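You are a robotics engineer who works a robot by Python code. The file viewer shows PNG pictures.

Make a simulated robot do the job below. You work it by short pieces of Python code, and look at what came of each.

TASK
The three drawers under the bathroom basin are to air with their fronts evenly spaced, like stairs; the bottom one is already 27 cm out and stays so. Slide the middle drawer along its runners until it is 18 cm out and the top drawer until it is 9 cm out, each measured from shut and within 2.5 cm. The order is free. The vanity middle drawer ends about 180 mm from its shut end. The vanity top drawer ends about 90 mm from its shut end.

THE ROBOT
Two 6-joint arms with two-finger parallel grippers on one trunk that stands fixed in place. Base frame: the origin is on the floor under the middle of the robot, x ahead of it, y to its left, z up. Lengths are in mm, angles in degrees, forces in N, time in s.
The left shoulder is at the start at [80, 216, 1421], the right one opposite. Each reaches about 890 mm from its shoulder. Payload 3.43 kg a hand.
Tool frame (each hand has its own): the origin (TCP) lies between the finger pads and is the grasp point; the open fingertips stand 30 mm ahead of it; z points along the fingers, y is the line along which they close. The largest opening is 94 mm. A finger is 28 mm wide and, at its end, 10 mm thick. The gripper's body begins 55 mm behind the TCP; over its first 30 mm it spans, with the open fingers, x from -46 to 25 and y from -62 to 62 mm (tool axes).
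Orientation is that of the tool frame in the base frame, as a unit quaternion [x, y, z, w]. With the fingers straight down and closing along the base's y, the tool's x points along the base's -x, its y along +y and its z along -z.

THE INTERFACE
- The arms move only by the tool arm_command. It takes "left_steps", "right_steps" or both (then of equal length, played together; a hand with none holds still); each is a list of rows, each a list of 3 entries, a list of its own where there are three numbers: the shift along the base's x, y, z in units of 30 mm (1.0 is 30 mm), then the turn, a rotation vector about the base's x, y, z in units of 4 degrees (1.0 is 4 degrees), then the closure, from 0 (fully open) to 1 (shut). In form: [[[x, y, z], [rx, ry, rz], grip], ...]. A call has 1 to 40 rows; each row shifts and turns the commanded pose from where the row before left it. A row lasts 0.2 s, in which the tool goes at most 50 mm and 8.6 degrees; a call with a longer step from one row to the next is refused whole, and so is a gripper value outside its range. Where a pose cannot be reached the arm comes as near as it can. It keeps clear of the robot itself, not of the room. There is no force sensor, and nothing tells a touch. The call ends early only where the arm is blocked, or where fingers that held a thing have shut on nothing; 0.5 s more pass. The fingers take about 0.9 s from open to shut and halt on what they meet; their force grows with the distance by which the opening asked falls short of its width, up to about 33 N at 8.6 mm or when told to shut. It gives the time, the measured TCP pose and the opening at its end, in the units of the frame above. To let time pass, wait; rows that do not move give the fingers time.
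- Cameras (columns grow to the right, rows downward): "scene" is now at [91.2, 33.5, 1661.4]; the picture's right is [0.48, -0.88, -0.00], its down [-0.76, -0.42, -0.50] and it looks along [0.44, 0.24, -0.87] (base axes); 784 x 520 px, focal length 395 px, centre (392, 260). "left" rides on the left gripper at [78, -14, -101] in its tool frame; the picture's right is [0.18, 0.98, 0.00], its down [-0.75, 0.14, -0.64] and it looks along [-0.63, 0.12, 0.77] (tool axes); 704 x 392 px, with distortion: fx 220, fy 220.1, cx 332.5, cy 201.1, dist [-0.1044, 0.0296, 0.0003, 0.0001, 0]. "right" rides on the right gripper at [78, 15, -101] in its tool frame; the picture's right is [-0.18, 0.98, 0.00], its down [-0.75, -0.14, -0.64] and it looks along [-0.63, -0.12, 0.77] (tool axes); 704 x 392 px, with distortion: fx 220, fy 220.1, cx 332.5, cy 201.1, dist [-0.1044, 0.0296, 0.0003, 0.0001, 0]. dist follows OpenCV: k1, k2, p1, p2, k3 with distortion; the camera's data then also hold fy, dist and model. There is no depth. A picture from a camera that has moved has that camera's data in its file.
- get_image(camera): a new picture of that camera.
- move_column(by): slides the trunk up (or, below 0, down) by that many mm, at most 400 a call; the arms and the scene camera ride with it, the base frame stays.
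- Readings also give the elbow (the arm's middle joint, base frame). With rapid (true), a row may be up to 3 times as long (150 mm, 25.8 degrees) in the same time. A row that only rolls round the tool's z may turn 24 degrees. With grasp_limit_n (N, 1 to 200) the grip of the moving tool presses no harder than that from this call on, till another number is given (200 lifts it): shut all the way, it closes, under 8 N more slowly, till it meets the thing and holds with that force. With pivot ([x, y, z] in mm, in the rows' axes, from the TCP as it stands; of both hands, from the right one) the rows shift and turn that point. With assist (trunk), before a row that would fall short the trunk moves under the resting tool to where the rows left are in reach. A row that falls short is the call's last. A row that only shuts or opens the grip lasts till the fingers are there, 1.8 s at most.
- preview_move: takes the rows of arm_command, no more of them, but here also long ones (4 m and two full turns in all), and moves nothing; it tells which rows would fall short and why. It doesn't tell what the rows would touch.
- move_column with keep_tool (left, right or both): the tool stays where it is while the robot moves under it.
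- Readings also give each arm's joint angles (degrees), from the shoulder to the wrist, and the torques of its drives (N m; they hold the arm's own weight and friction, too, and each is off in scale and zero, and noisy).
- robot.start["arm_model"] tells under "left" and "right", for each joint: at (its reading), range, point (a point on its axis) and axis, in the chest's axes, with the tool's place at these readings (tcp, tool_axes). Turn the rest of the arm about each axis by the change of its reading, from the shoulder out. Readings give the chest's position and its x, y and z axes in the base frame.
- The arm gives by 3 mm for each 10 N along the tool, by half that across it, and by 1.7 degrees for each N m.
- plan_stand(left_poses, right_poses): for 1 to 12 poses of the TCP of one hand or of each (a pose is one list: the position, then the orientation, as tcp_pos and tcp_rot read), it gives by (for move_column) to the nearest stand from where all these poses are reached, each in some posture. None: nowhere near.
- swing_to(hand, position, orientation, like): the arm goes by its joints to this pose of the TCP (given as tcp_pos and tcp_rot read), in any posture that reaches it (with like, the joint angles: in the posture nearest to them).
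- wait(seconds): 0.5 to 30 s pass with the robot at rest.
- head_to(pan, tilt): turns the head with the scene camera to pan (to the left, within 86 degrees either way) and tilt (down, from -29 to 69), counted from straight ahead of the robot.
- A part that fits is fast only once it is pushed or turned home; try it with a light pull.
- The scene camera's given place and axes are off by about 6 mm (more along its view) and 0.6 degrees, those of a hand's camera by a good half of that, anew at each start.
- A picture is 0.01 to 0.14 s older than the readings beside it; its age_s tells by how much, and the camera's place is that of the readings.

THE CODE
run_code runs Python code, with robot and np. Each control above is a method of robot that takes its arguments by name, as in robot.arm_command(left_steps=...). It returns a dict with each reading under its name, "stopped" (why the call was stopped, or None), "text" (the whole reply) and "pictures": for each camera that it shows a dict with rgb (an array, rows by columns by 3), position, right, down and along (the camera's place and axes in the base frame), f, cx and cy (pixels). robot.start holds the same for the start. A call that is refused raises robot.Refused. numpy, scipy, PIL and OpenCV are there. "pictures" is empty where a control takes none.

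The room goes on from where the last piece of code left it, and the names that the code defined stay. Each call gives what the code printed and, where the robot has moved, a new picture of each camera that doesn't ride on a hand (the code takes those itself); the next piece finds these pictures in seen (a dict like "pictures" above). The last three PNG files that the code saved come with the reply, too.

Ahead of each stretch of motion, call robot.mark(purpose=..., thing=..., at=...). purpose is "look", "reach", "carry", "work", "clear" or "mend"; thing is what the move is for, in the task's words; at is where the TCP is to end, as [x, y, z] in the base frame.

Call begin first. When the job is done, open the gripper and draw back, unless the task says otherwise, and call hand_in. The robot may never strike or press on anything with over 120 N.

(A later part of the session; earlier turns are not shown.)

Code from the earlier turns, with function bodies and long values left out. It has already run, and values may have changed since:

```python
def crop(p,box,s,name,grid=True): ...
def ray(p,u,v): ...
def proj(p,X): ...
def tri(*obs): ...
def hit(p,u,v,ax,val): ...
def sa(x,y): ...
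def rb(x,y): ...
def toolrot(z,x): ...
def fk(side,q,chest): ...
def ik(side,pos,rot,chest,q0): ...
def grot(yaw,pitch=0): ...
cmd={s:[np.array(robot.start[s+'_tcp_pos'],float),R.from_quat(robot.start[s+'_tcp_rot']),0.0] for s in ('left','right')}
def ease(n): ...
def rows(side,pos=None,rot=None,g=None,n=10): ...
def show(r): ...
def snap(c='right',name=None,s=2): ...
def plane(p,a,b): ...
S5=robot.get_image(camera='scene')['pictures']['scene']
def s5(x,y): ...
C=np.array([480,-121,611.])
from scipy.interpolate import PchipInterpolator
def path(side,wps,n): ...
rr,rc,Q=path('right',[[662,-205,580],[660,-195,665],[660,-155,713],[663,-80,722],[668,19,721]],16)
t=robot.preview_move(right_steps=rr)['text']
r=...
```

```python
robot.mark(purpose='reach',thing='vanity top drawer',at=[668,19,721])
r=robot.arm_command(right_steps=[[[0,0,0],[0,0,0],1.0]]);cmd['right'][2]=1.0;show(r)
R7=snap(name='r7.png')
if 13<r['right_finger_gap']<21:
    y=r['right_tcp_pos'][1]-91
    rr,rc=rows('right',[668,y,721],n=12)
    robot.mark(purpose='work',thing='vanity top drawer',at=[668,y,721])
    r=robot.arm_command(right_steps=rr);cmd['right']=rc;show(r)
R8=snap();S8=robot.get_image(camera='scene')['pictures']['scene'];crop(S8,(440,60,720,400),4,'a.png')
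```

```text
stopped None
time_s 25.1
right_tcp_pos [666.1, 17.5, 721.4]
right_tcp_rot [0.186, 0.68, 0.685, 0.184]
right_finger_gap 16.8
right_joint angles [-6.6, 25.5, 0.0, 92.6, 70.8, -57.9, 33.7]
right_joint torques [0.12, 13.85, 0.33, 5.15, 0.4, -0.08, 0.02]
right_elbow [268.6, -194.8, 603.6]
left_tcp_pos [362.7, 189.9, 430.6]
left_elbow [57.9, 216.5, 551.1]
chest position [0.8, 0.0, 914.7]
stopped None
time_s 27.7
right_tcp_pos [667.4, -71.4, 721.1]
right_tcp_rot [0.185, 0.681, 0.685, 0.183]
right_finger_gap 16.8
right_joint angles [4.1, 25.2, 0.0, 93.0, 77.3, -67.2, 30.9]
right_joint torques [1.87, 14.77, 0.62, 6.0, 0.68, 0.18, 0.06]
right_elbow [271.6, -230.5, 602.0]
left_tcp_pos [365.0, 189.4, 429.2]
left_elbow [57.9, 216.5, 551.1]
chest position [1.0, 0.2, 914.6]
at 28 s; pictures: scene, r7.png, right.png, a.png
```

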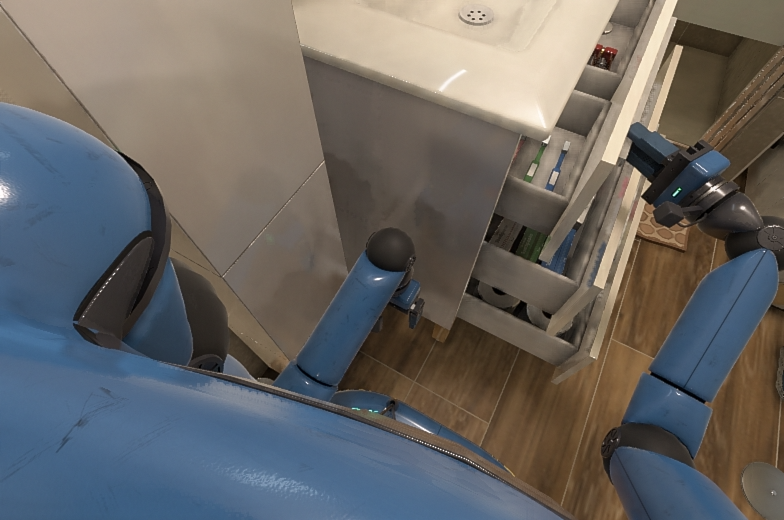

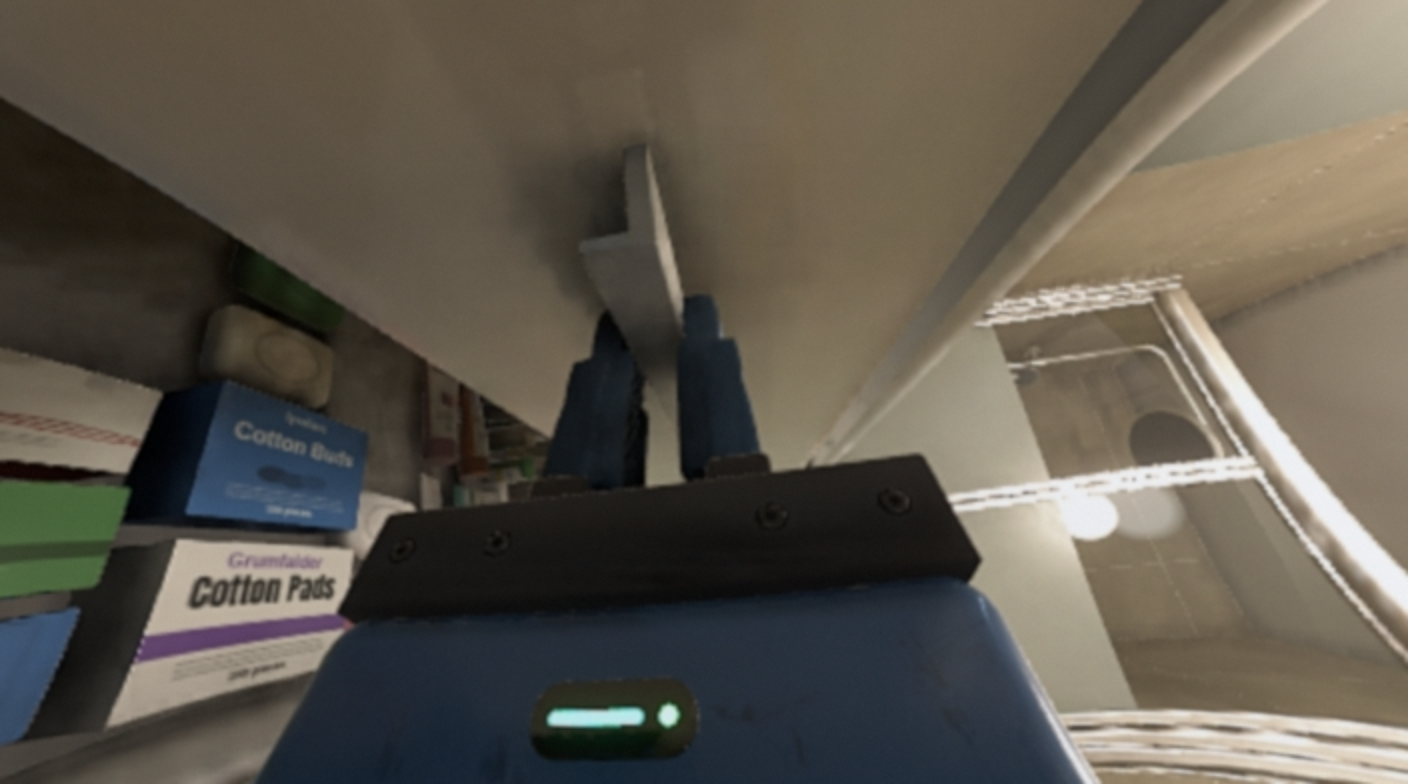

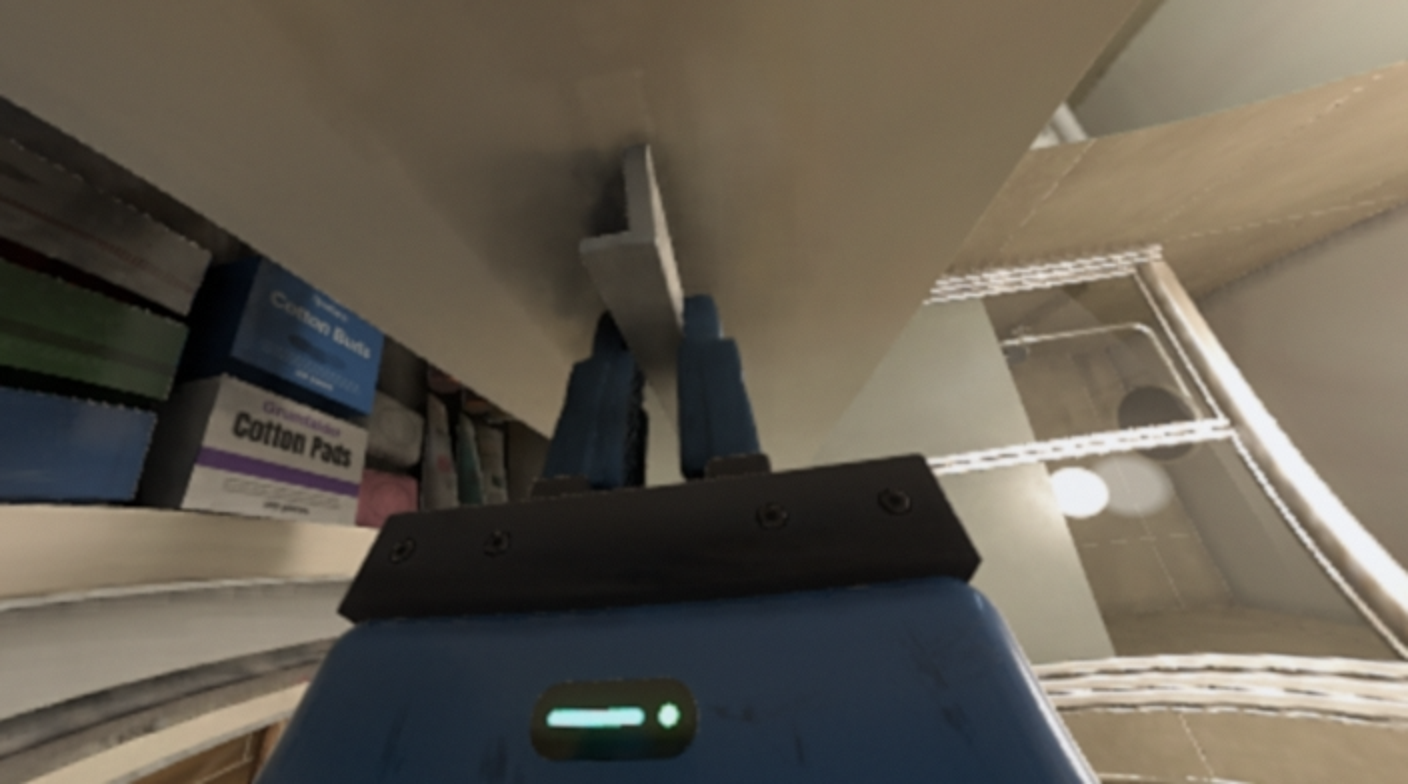

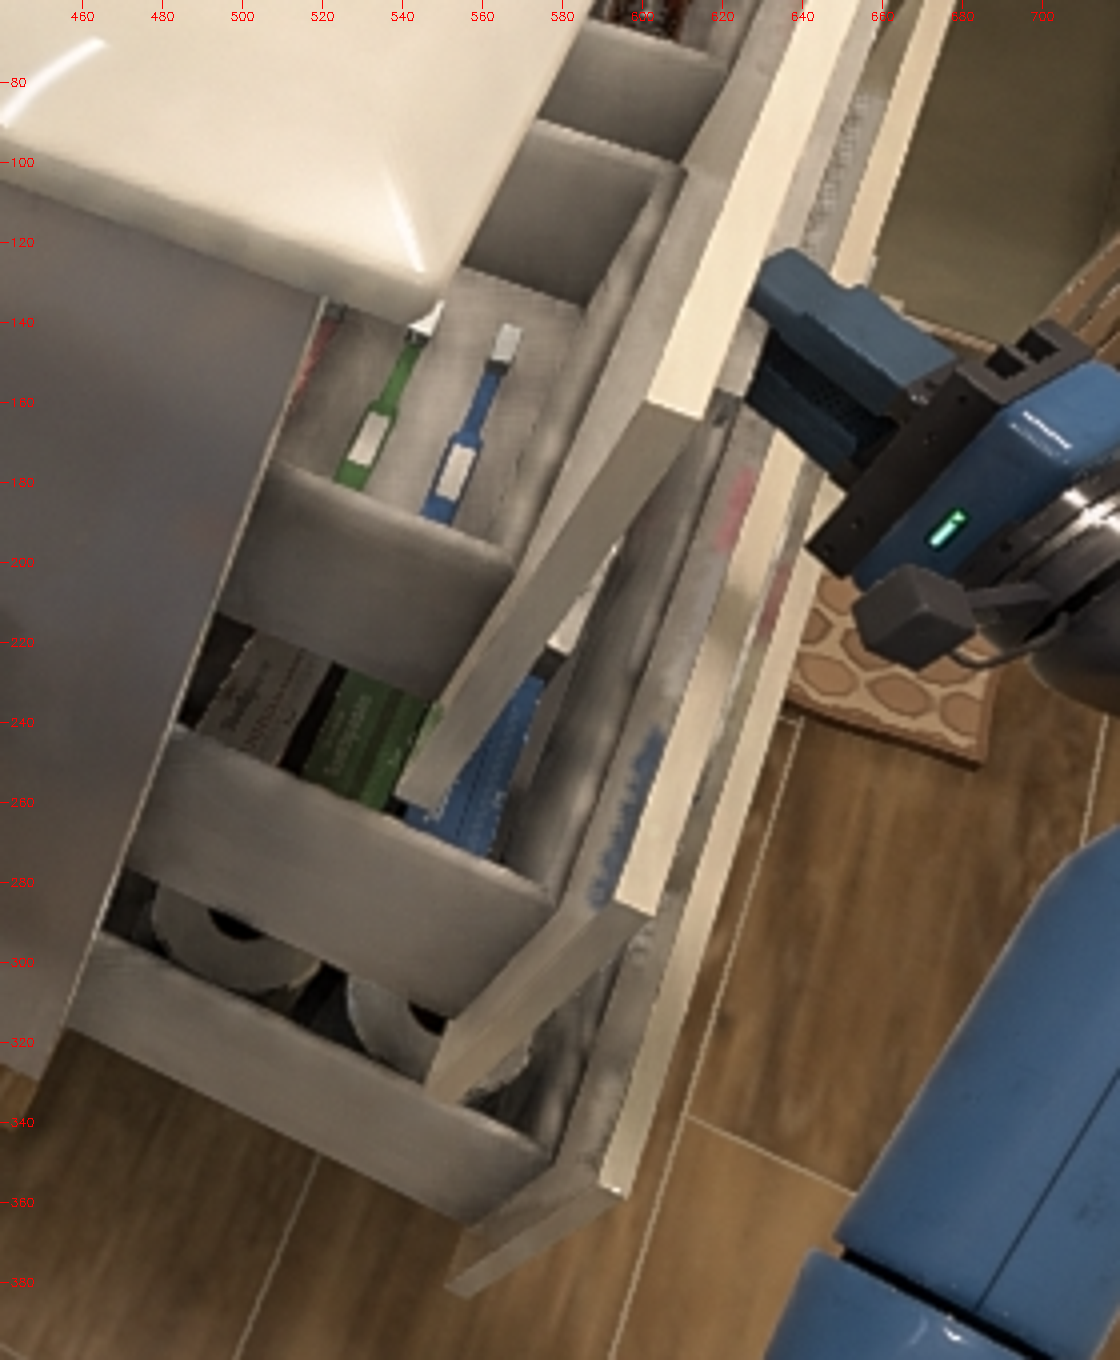

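```python
robot.mark(purpose='clear',thing='vanity top drawer',at=[625,-190,745])
cmd['right'][2]=0.4
rr,rc=rows('right',[625,-190,745],g=0.0,n=8)
r=robot.arm_command(right_steps=[[[0,0,0],[0,0,0],0.4]]+rr);cmd['right']=rc;show(r)
R9=snap();S9=robot.get_image(camera='scene')['pictures']['scene'];crop(S9,(440,60,720,400),4,'a.png')
def s9(x,y): return (S9,440+x/4-.5,60+y/4-.5)
for n,(x,y,z) in {'top':(432,809,613),'mid':(653,913,611),'bottom':(626,1198,395)}.items(): print(n,round(60.1-hit(*s9(x,y),2,z)[1],1))
```

```text
stopped None
time_s 30.3
right_tcp_pos [624.8, -191.3, 743.4]
right_tcp_rot [0.184, 0.683, 0.682, 0.183]
right_finger_gap 93.1
right_joint angles [19.1, 24.1, 0.0, 99.4, 83.8, -80.9, 34.1]
right_joint torques [-0.05, 15.16, 0.39, 6.36, 1.18, 0.52, 0.01]
right_elbow [254.4, -272.2, 598.3]
left_tcp_pos [365.1, 189.3, 429.4]
left_elbow [57.9, 216.5, 551.1]
chest position [1.0, 0.0, 914.6]
top 92.5
mid 180.9
bottom 269.0
at 30 s; pictures: scene, right.png, a.png
```

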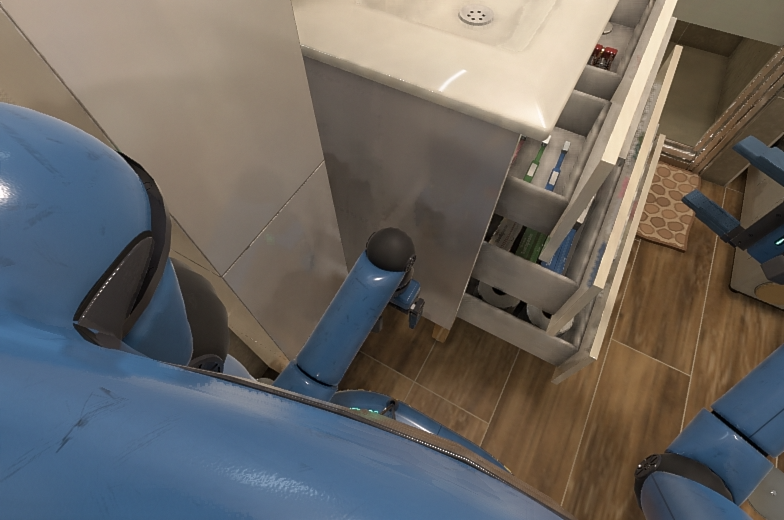

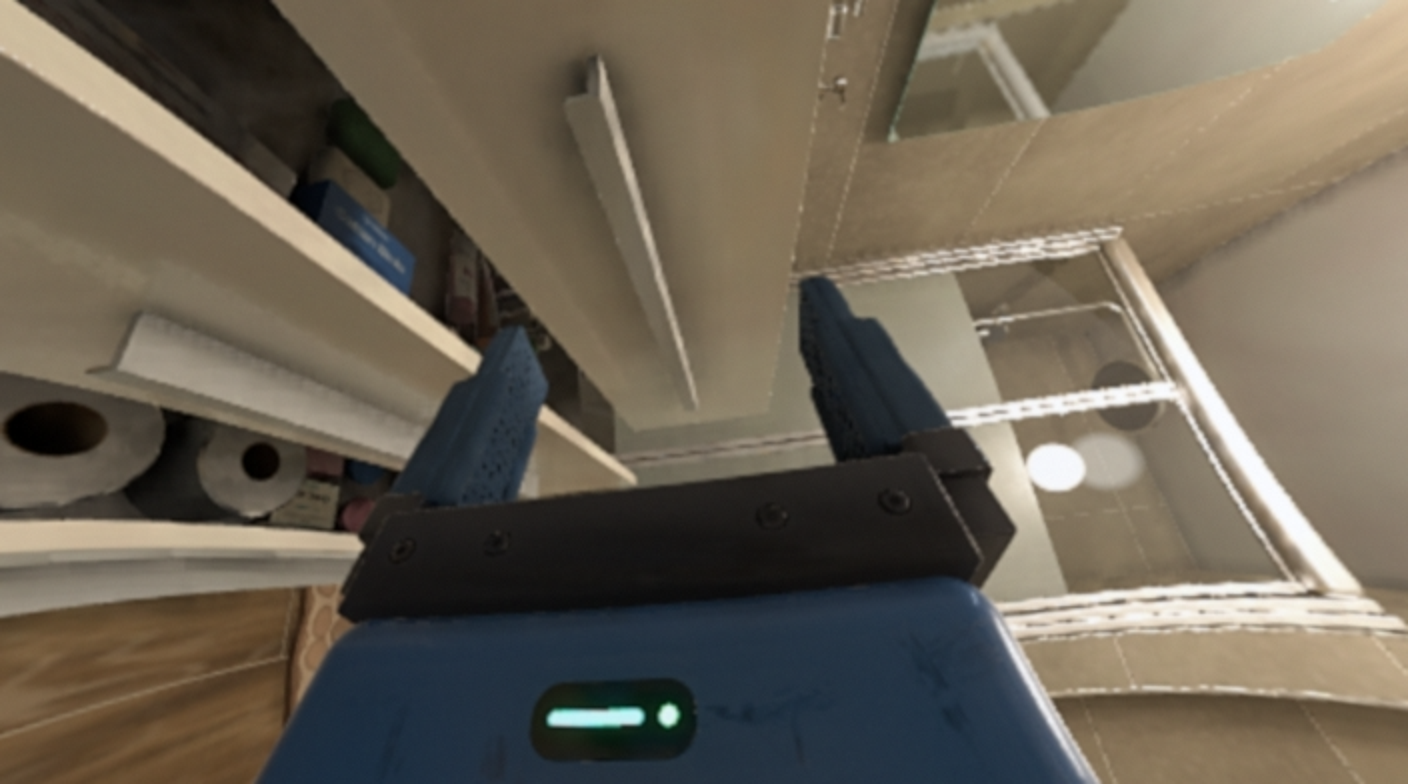

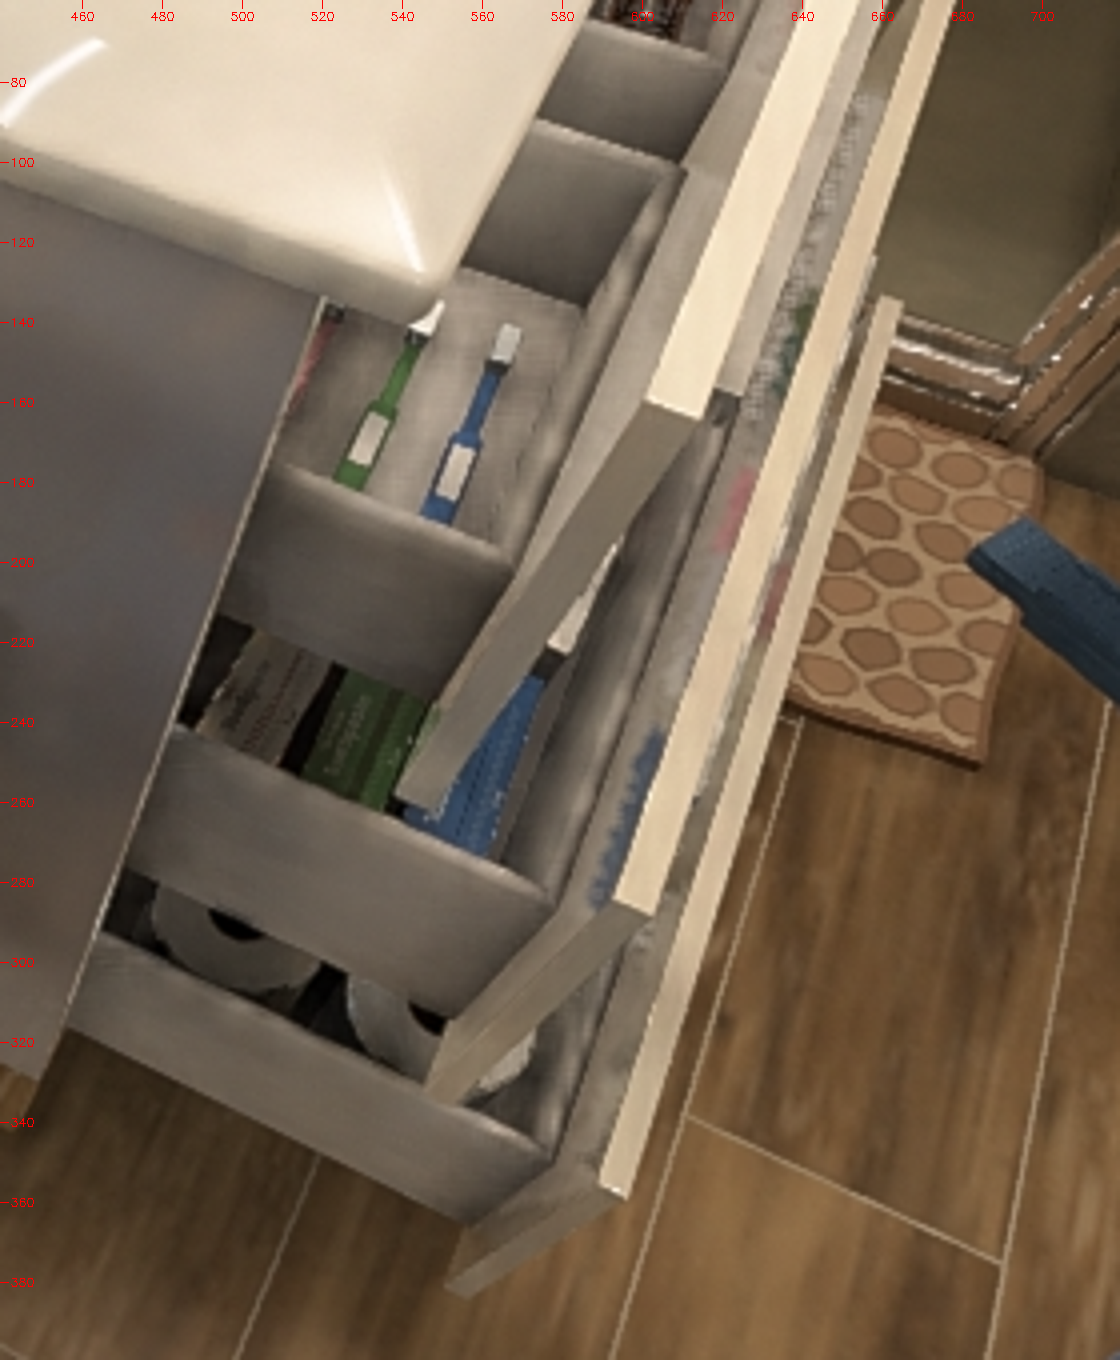

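Request:
hand_in()

```text
Handed in.
```

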